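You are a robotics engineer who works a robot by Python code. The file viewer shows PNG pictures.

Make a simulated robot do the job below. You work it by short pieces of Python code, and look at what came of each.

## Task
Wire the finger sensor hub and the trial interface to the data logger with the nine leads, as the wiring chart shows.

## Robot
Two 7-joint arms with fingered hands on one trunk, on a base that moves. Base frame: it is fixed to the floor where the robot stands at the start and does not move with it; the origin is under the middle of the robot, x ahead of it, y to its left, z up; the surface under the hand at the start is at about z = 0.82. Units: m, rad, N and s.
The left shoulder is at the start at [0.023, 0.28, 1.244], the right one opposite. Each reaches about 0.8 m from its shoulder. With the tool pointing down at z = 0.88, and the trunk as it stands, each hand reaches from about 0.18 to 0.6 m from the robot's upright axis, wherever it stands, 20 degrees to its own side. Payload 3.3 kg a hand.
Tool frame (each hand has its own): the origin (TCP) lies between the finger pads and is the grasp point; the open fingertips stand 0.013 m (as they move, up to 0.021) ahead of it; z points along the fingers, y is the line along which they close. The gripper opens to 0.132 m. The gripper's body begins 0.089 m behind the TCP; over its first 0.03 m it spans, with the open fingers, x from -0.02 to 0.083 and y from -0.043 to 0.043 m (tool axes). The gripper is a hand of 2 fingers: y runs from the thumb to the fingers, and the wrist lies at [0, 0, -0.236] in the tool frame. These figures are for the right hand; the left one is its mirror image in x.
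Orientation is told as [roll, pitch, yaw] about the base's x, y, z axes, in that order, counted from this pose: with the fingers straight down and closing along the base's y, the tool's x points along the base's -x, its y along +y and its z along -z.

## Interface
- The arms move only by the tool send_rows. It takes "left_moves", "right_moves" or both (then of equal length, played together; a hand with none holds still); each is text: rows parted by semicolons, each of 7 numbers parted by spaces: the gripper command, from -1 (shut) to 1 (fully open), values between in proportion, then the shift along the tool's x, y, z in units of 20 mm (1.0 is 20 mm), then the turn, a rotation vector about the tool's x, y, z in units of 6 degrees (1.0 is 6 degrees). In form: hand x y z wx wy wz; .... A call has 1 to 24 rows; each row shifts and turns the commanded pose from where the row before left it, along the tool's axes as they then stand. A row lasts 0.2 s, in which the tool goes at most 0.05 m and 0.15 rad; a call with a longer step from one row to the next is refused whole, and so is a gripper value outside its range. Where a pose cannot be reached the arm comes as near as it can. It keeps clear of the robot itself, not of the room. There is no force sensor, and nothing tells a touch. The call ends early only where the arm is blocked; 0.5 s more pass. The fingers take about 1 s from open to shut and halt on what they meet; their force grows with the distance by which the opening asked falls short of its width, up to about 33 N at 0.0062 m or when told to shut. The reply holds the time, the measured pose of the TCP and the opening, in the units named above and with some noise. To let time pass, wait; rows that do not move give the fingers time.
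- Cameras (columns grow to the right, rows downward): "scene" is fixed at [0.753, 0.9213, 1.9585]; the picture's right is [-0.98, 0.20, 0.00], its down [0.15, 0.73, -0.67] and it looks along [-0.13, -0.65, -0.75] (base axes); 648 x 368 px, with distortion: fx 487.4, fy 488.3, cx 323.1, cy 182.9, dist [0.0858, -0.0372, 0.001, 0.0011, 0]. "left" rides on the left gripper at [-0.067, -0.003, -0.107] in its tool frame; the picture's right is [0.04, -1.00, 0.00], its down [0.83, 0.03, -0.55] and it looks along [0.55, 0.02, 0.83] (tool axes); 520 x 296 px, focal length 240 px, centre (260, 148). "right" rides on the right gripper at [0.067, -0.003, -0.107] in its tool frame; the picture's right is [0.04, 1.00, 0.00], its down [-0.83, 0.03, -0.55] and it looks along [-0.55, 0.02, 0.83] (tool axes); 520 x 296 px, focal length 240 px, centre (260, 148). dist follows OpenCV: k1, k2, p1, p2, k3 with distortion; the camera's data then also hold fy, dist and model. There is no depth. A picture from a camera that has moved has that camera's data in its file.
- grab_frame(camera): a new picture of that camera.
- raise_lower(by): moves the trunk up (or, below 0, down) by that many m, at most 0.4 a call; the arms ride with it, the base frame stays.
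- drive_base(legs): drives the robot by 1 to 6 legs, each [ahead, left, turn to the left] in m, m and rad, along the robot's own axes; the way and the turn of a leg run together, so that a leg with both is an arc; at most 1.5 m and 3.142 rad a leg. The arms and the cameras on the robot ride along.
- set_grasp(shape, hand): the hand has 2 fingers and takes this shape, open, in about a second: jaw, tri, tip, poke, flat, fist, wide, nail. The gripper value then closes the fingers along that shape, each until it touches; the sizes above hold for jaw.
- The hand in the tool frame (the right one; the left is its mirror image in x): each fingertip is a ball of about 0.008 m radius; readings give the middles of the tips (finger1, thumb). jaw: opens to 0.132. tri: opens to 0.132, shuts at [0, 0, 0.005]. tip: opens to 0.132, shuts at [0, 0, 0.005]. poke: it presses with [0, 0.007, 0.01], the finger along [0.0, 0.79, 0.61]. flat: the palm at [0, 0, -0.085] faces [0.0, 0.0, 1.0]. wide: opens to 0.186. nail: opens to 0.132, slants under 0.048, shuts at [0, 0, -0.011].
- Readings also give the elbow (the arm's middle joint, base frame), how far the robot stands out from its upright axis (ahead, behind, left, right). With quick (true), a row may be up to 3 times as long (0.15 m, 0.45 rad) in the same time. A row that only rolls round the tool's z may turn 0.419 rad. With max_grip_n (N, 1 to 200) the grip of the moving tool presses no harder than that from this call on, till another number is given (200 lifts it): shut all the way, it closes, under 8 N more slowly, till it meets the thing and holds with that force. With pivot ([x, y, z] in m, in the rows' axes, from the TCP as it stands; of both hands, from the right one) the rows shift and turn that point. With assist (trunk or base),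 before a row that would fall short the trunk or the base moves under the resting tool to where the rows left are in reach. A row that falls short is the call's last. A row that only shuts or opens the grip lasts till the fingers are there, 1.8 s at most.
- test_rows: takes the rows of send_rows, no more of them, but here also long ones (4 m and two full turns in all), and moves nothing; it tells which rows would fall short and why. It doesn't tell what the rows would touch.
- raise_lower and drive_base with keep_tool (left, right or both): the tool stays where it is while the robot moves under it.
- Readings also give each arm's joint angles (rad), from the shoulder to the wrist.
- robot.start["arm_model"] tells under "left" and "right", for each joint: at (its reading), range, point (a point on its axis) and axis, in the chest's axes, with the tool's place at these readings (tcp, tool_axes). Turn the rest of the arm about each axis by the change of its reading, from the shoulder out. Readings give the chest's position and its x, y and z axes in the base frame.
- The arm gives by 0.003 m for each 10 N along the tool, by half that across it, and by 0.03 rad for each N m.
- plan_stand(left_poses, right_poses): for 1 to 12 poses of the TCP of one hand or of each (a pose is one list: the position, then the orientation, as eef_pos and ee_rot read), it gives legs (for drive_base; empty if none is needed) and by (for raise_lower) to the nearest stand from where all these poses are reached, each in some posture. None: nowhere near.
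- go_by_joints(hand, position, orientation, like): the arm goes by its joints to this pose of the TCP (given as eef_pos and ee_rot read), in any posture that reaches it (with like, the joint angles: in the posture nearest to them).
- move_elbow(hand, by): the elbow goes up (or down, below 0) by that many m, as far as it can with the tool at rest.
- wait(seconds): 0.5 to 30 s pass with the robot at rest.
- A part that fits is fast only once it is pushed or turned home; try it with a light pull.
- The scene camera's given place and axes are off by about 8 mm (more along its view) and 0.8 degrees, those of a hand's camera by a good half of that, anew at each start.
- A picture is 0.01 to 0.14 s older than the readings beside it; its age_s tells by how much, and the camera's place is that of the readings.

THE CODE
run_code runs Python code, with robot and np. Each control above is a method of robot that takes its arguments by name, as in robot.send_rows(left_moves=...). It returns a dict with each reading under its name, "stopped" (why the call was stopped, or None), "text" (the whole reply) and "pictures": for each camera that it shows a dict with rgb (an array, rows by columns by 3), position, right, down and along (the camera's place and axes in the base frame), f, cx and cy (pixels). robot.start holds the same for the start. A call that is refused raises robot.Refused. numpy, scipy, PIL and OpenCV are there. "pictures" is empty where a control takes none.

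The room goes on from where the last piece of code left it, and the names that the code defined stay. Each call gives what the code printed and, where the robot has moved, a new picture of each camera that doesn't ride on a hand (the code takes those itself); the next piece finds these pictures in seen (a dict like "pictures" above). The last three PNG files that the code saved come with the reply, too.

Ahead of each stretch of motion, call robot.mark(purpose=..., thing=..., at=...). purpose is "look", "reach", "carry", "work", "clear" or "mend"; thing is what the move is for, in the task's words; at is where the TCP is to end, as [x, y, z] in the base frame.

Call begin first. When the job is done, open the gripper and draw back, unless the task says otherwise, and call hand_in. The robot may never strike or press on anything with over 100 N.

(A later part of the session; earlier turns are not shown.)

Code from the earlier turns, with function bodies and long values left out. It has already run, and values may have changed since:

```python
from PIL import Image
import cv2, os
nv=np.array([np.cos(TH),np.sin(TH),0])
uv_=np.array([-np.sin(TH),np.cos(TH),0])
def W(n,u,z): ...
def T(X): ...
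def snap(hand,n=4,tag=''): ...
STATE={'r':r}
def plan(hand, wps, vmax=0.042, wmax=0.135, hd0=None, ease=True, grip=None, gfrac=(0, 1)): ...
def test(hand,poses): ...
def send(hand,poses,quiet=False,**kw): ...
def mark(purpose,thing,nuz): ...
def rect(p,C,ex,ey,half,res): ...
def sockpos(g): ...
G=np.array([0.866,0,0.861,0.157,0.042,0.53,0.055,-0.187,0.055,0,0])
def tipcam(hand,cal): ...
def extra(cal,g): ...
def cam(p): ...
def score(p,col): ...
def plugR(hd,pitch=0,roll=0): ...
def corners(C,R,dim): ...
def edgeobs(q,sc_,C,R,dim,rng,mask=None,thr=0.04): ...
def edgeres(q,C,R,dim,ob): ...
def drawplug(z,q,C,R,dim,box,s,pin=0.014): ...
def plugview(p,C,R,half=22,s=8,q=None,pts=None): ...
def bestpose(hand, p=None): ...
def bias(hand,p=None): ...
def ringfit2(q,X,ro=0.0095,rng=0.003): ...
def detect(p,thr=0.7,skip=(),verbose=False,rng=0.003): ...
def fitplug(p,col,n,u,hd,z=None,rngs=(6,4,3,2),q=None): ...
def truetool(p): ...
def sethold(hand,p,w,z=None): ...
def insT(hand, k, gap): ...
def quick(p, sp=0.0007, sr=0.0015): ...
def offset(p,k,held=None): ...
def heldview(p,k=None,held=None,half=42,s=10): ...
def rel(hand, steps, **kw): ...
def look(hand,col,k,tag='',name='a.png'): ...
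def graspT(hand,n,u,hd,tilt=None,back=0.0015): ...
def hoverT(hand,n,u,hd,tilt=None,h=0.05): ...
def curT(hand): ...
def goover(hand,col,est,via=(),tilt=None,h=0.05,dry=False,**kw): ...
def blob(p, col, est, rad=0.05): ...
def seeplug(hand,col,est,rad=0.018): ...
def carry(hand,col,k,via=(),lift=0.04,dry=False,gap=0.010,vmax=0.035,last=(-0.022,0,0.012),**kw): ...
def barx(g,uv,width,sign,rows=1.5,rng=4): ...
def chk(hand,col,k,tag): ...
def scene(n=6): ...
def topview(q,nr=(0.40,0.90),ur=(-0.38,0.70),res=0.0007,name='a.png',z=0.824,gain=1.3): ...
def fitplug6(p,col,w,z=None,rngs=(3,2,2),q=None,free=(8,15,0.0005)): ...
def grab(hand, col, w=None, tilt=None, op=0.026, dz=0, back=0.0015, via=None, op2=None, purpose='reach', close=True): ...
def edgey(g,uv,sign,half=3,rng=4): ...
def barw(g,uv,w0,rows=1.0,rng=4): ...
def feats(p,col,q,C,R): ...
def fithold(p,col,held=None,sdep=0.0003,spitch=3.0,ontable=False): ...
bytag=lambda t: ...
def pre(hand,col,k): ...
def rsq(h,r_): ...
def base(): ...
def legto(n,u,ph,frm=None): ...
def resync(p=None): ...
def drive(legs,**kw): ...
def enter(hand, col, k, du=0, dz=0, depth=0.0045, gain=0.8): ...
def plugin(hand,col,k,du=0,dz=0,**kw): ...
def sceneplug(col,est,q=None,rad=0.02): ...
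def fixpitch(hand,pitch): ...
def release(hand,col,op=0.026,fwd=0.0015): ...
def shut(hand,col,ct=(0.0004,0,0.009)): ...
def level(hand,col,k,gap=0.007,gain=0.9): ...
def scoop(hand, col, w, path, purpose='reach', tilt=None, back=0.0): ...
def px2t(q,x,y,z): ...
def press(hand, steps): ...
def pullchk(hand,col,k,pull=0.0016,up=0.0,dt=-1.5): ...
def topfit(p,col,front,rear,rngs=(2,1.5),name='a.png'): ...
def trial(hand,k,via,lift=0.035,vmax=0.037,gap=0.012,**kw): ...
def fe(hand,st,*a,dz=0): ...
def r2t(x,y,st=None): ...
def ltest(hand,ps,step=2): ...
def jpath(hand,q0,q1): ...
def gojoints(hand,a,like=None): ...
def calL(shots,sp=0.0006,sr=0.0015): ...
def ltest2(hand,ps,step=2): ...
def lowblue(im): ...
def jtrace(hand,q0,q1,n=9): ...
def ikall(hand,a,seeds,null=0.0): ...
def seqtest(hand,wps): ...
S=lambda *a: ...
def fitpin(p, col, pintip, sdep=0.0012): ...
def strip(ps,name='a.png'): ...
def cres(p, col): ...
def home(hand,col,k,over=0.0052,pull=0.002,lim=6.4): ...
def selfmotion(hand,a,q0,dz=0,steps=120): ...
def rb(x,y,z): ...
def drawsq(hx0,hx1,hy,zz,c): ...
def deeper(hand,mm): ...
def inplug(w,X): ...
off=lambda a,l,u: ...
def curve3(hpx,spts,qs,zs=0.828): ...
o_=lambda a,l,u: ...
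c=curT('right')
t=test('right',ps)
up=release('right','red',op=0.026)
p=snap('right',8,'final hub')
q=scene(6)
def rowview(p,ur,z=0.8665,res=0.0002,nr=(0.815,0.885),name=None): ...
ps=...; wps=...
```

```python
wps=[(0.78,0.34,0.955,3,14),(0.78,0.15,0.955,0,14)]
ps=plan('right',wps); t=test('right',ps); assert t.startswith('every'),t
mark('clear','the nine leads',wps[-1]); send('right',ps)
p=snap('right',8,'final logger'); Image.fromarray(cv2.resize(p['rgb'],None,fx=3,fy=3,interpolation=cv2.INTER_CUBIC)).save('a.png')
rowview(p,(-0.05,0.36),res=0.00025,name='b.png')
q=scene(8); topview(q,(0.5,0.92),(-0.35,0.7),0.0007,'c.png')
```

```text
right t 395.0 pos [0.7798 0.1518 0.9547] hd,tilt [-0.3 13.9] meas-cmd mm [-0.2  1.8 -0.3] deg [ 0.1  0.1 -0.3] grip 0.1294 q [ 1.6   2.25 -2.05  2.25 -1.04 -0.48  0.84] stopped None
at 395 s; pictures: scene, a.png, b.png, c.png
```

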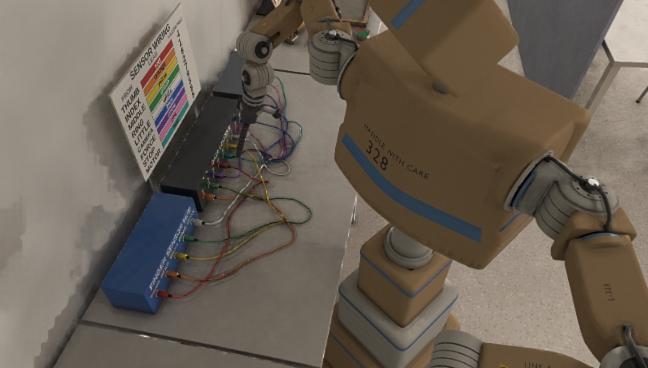

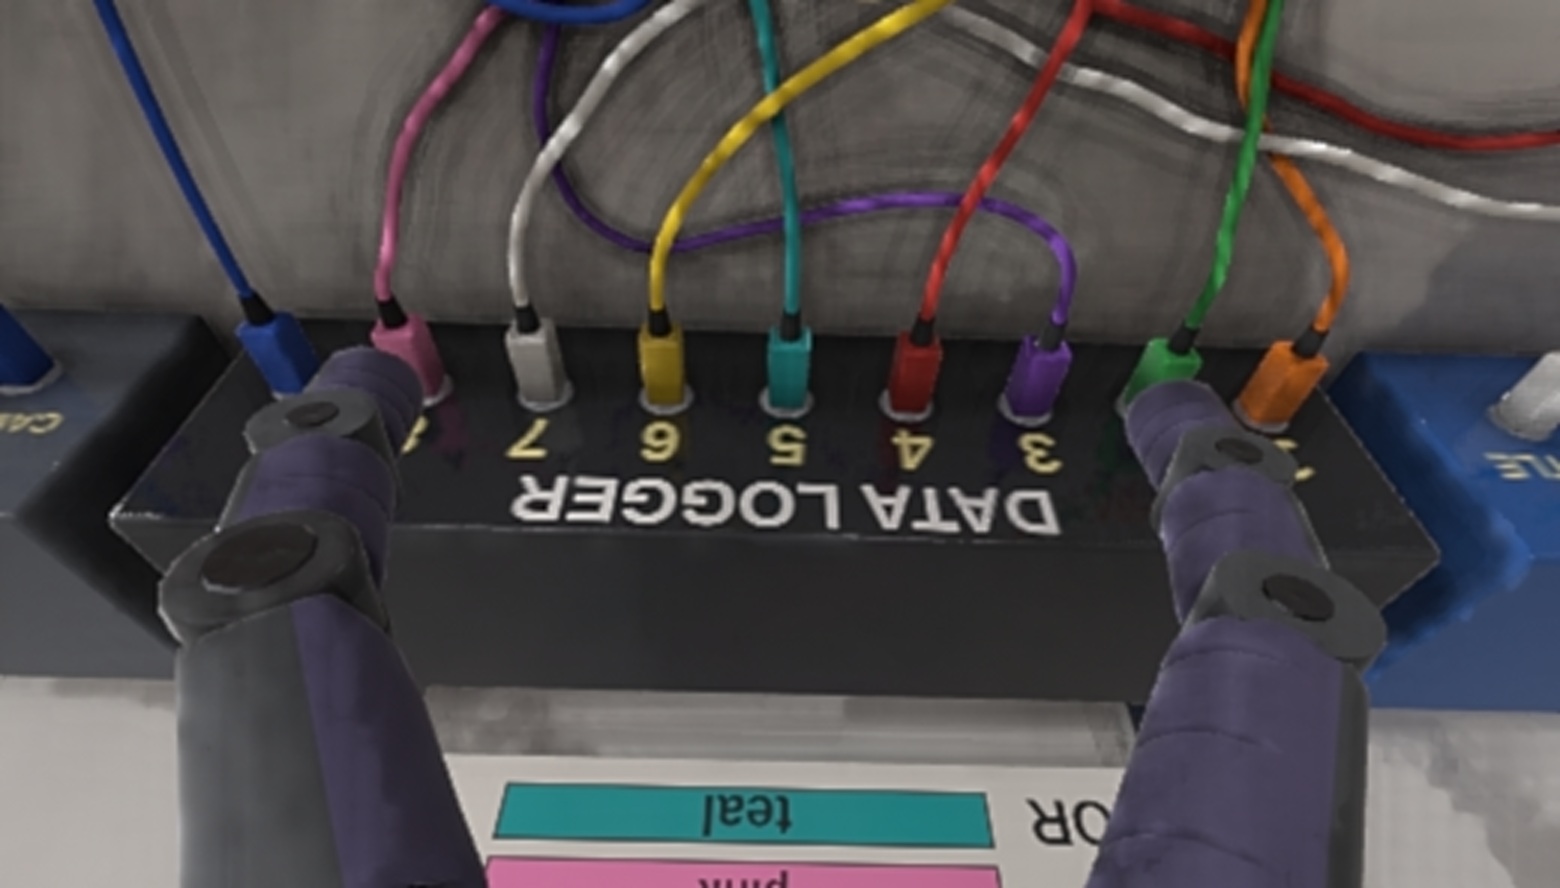

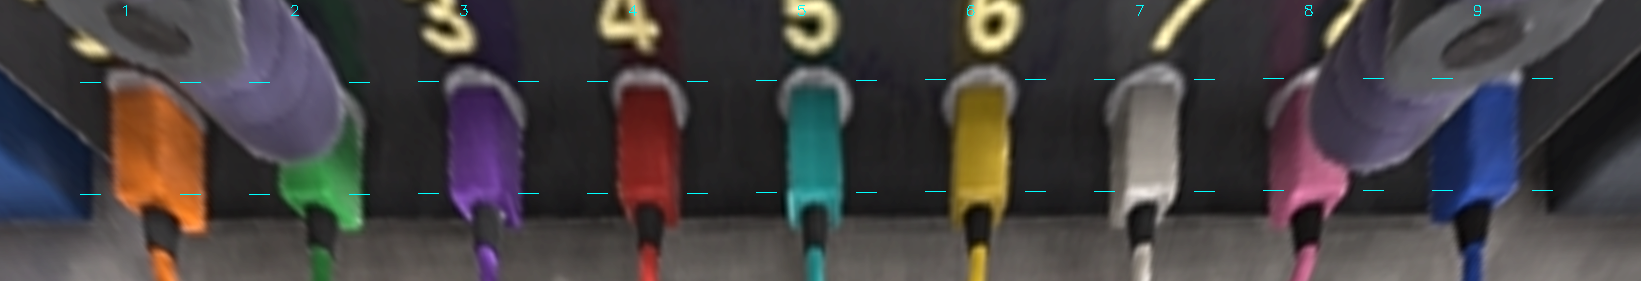

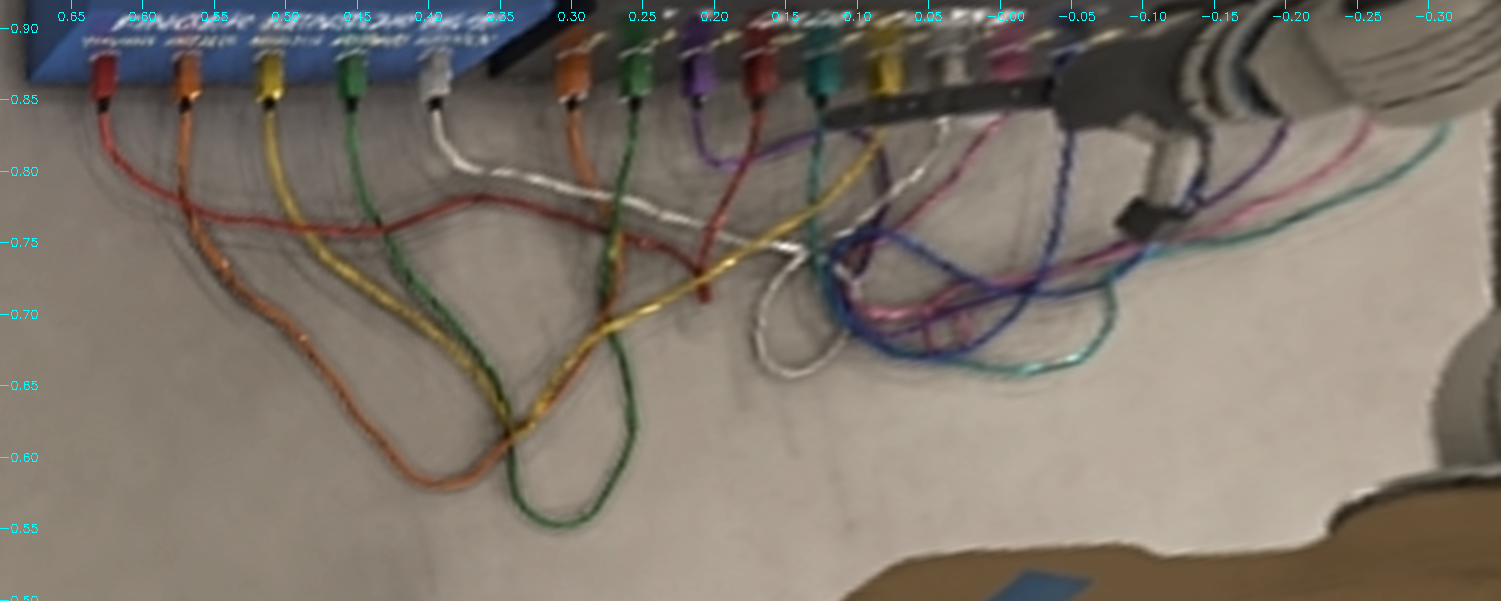

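```python
wps=[(0.765,-0.02,0.965,-6,17),(0.735,-0.16,0.995,-8,20)]
ps=plan('right',wps); t=test('right',ps); print(len(ps),t); assert t.startswith('every'),t
mark('clear','the nine leads',wps[-1]); send('right',ps)
p=snap('right',8,'final iface'); Image.fromarray(cv2.resize(p['rgb'],None,fx=3,fy=3,interpolation=cv2.INTER_CUBIC)).save('a.png')
rowview(p,(-0.31,0.10),res=0.00025,name='b.png')
q=scene(8)
s0=robot.start['pictures']['scene']['rgb']
Image.fromarray(np.hstack([cv2.resize(s0[:,60:400],None,fx=2.3,fy=2.3,interpolation=cv2.INTER_CUBIC),cv2.resize(q['rgb'][:,60:400],None,fx=2.3,fy=2.3,interpolation=cv2.INTER_CUBIC)])).save('c.png')
r=STATE['r']; print(T(np.array(r['left_eef_pos'])),r['left_grip_width'],T(np.array(r['right_eef_pos'])),r['right_grip_width'])
```

```text
9 every row is in reach
right fingertips at the last pose, as now bent (base frame): [[0.656, -0.363, 0.99], [0.581, -0.49, 0.989]]
right t 397.7 pos [ 0.734  -0.1592  0.9942] hd,tilt [-8.2 19.7] meas-cmd mm [-1.   0.8 -0.8] deg [-0.   0.3 -0.2] grip 0.1291 q [ 1.13  2.52 -2.4   1.48 -0.12  0.36  0.29] stopped None
[0.2043 0.9299 1.0224] 0.0276 [ 0.734  -0.1592  0.9942] 0.1291
at 398 s; pictures: scene, a.png, b.png, c.png
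```

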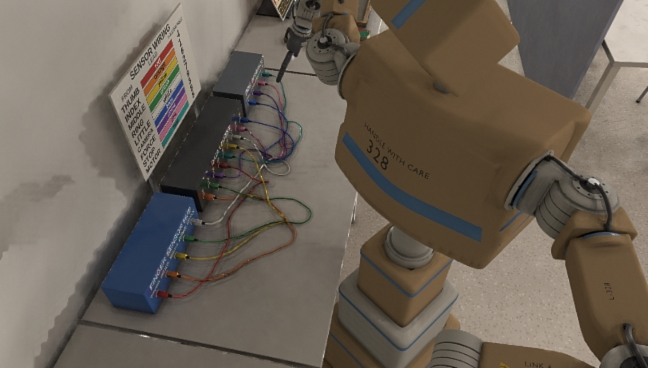

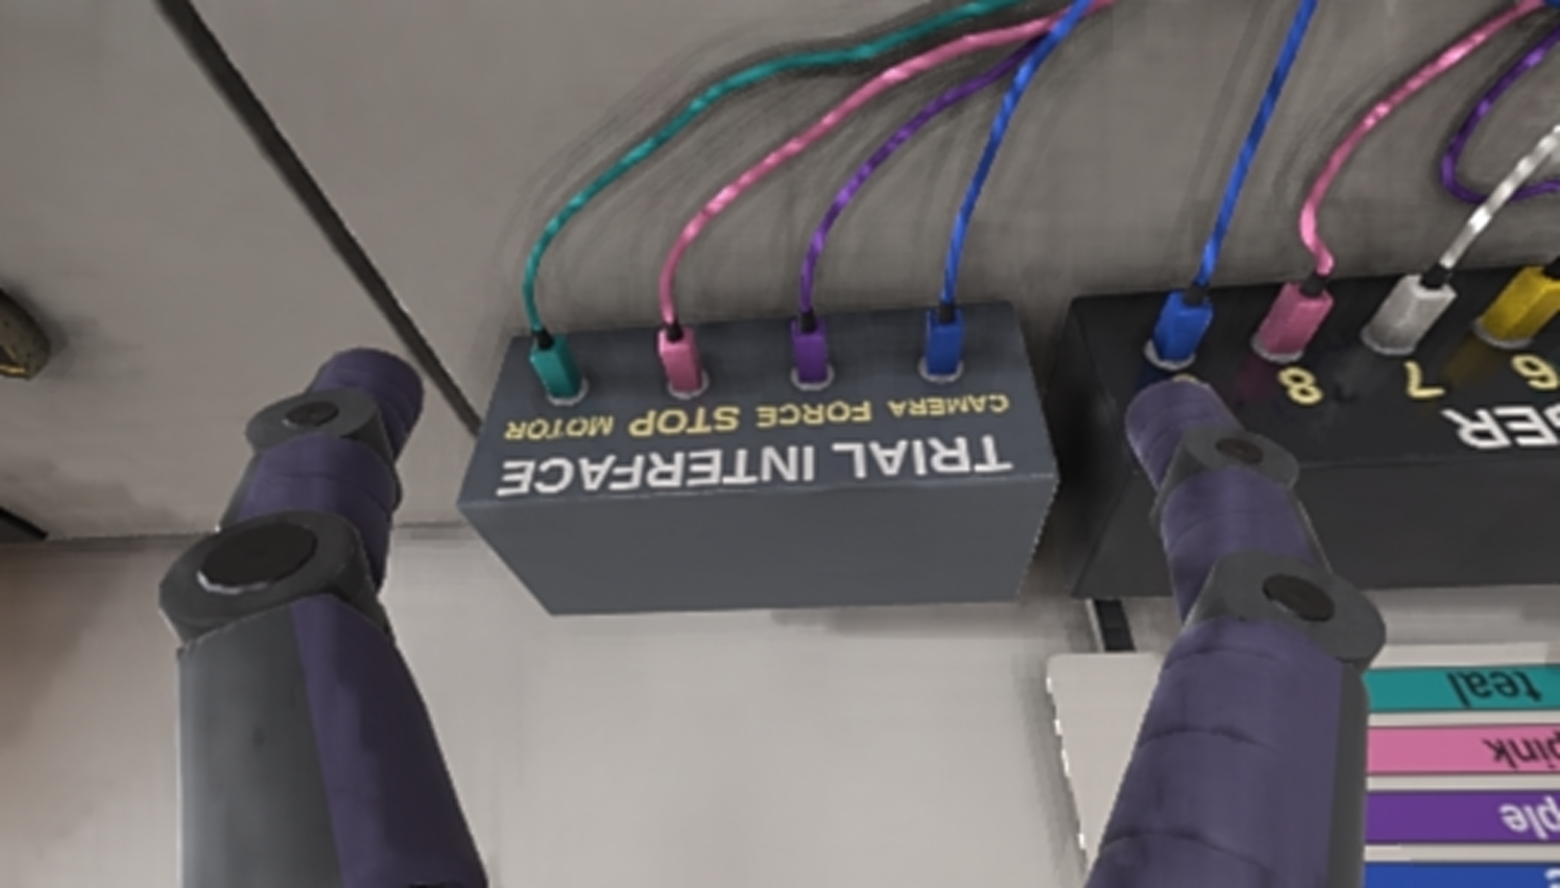

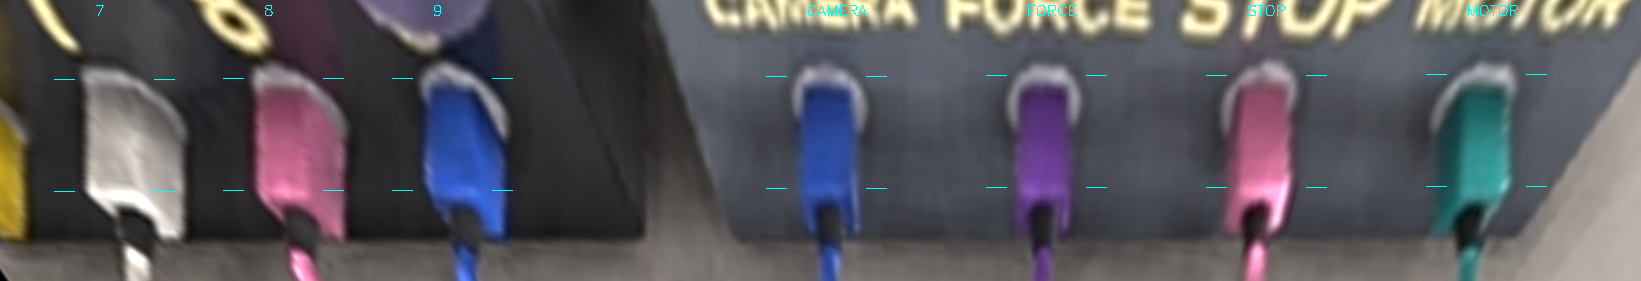

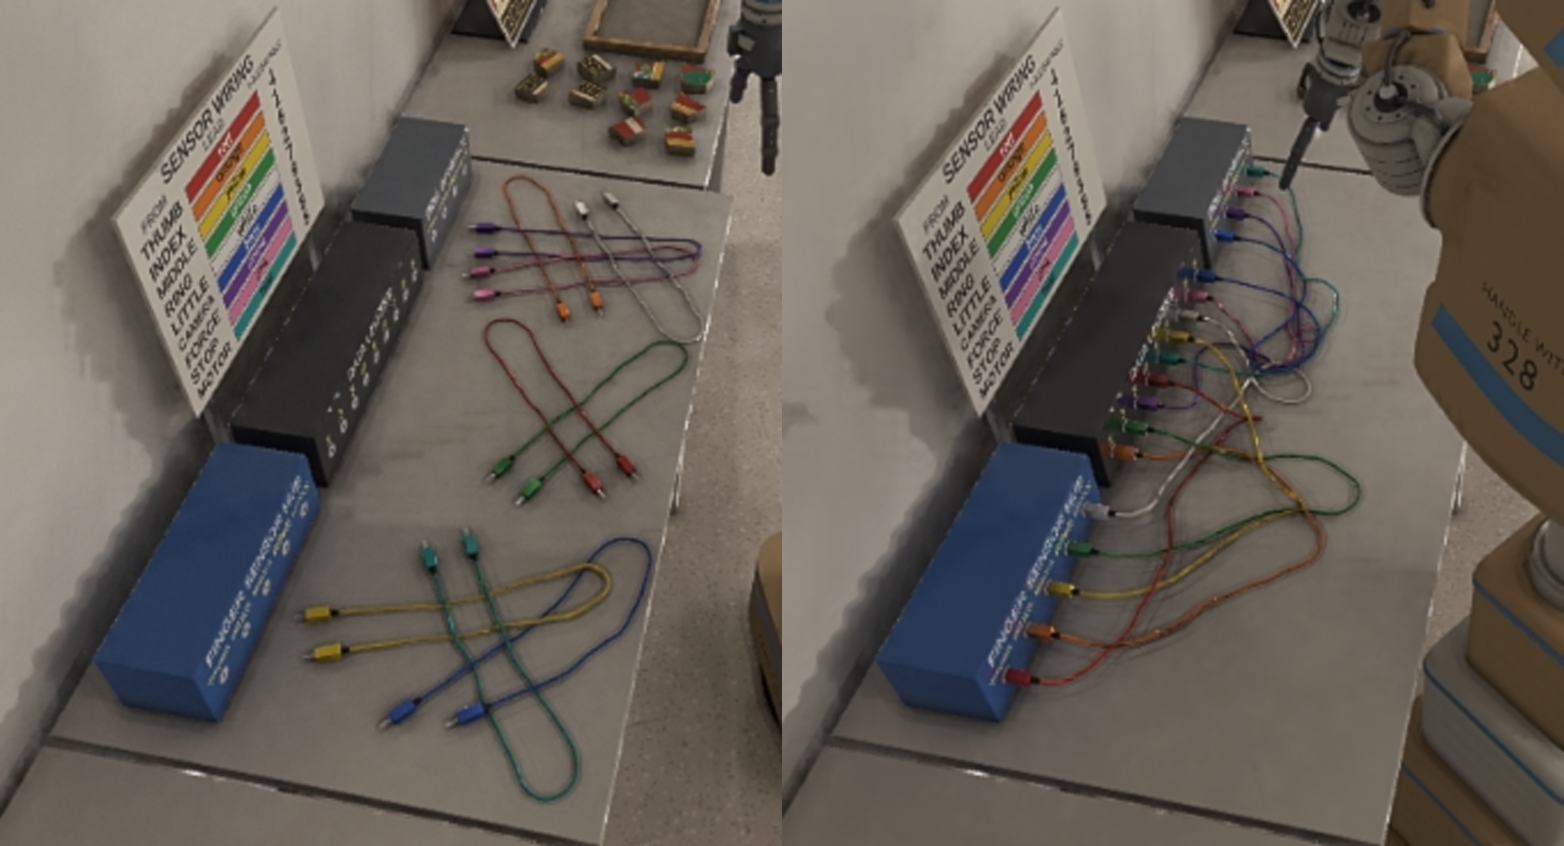

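Request:
hand_in()

```text
Handed in.
```

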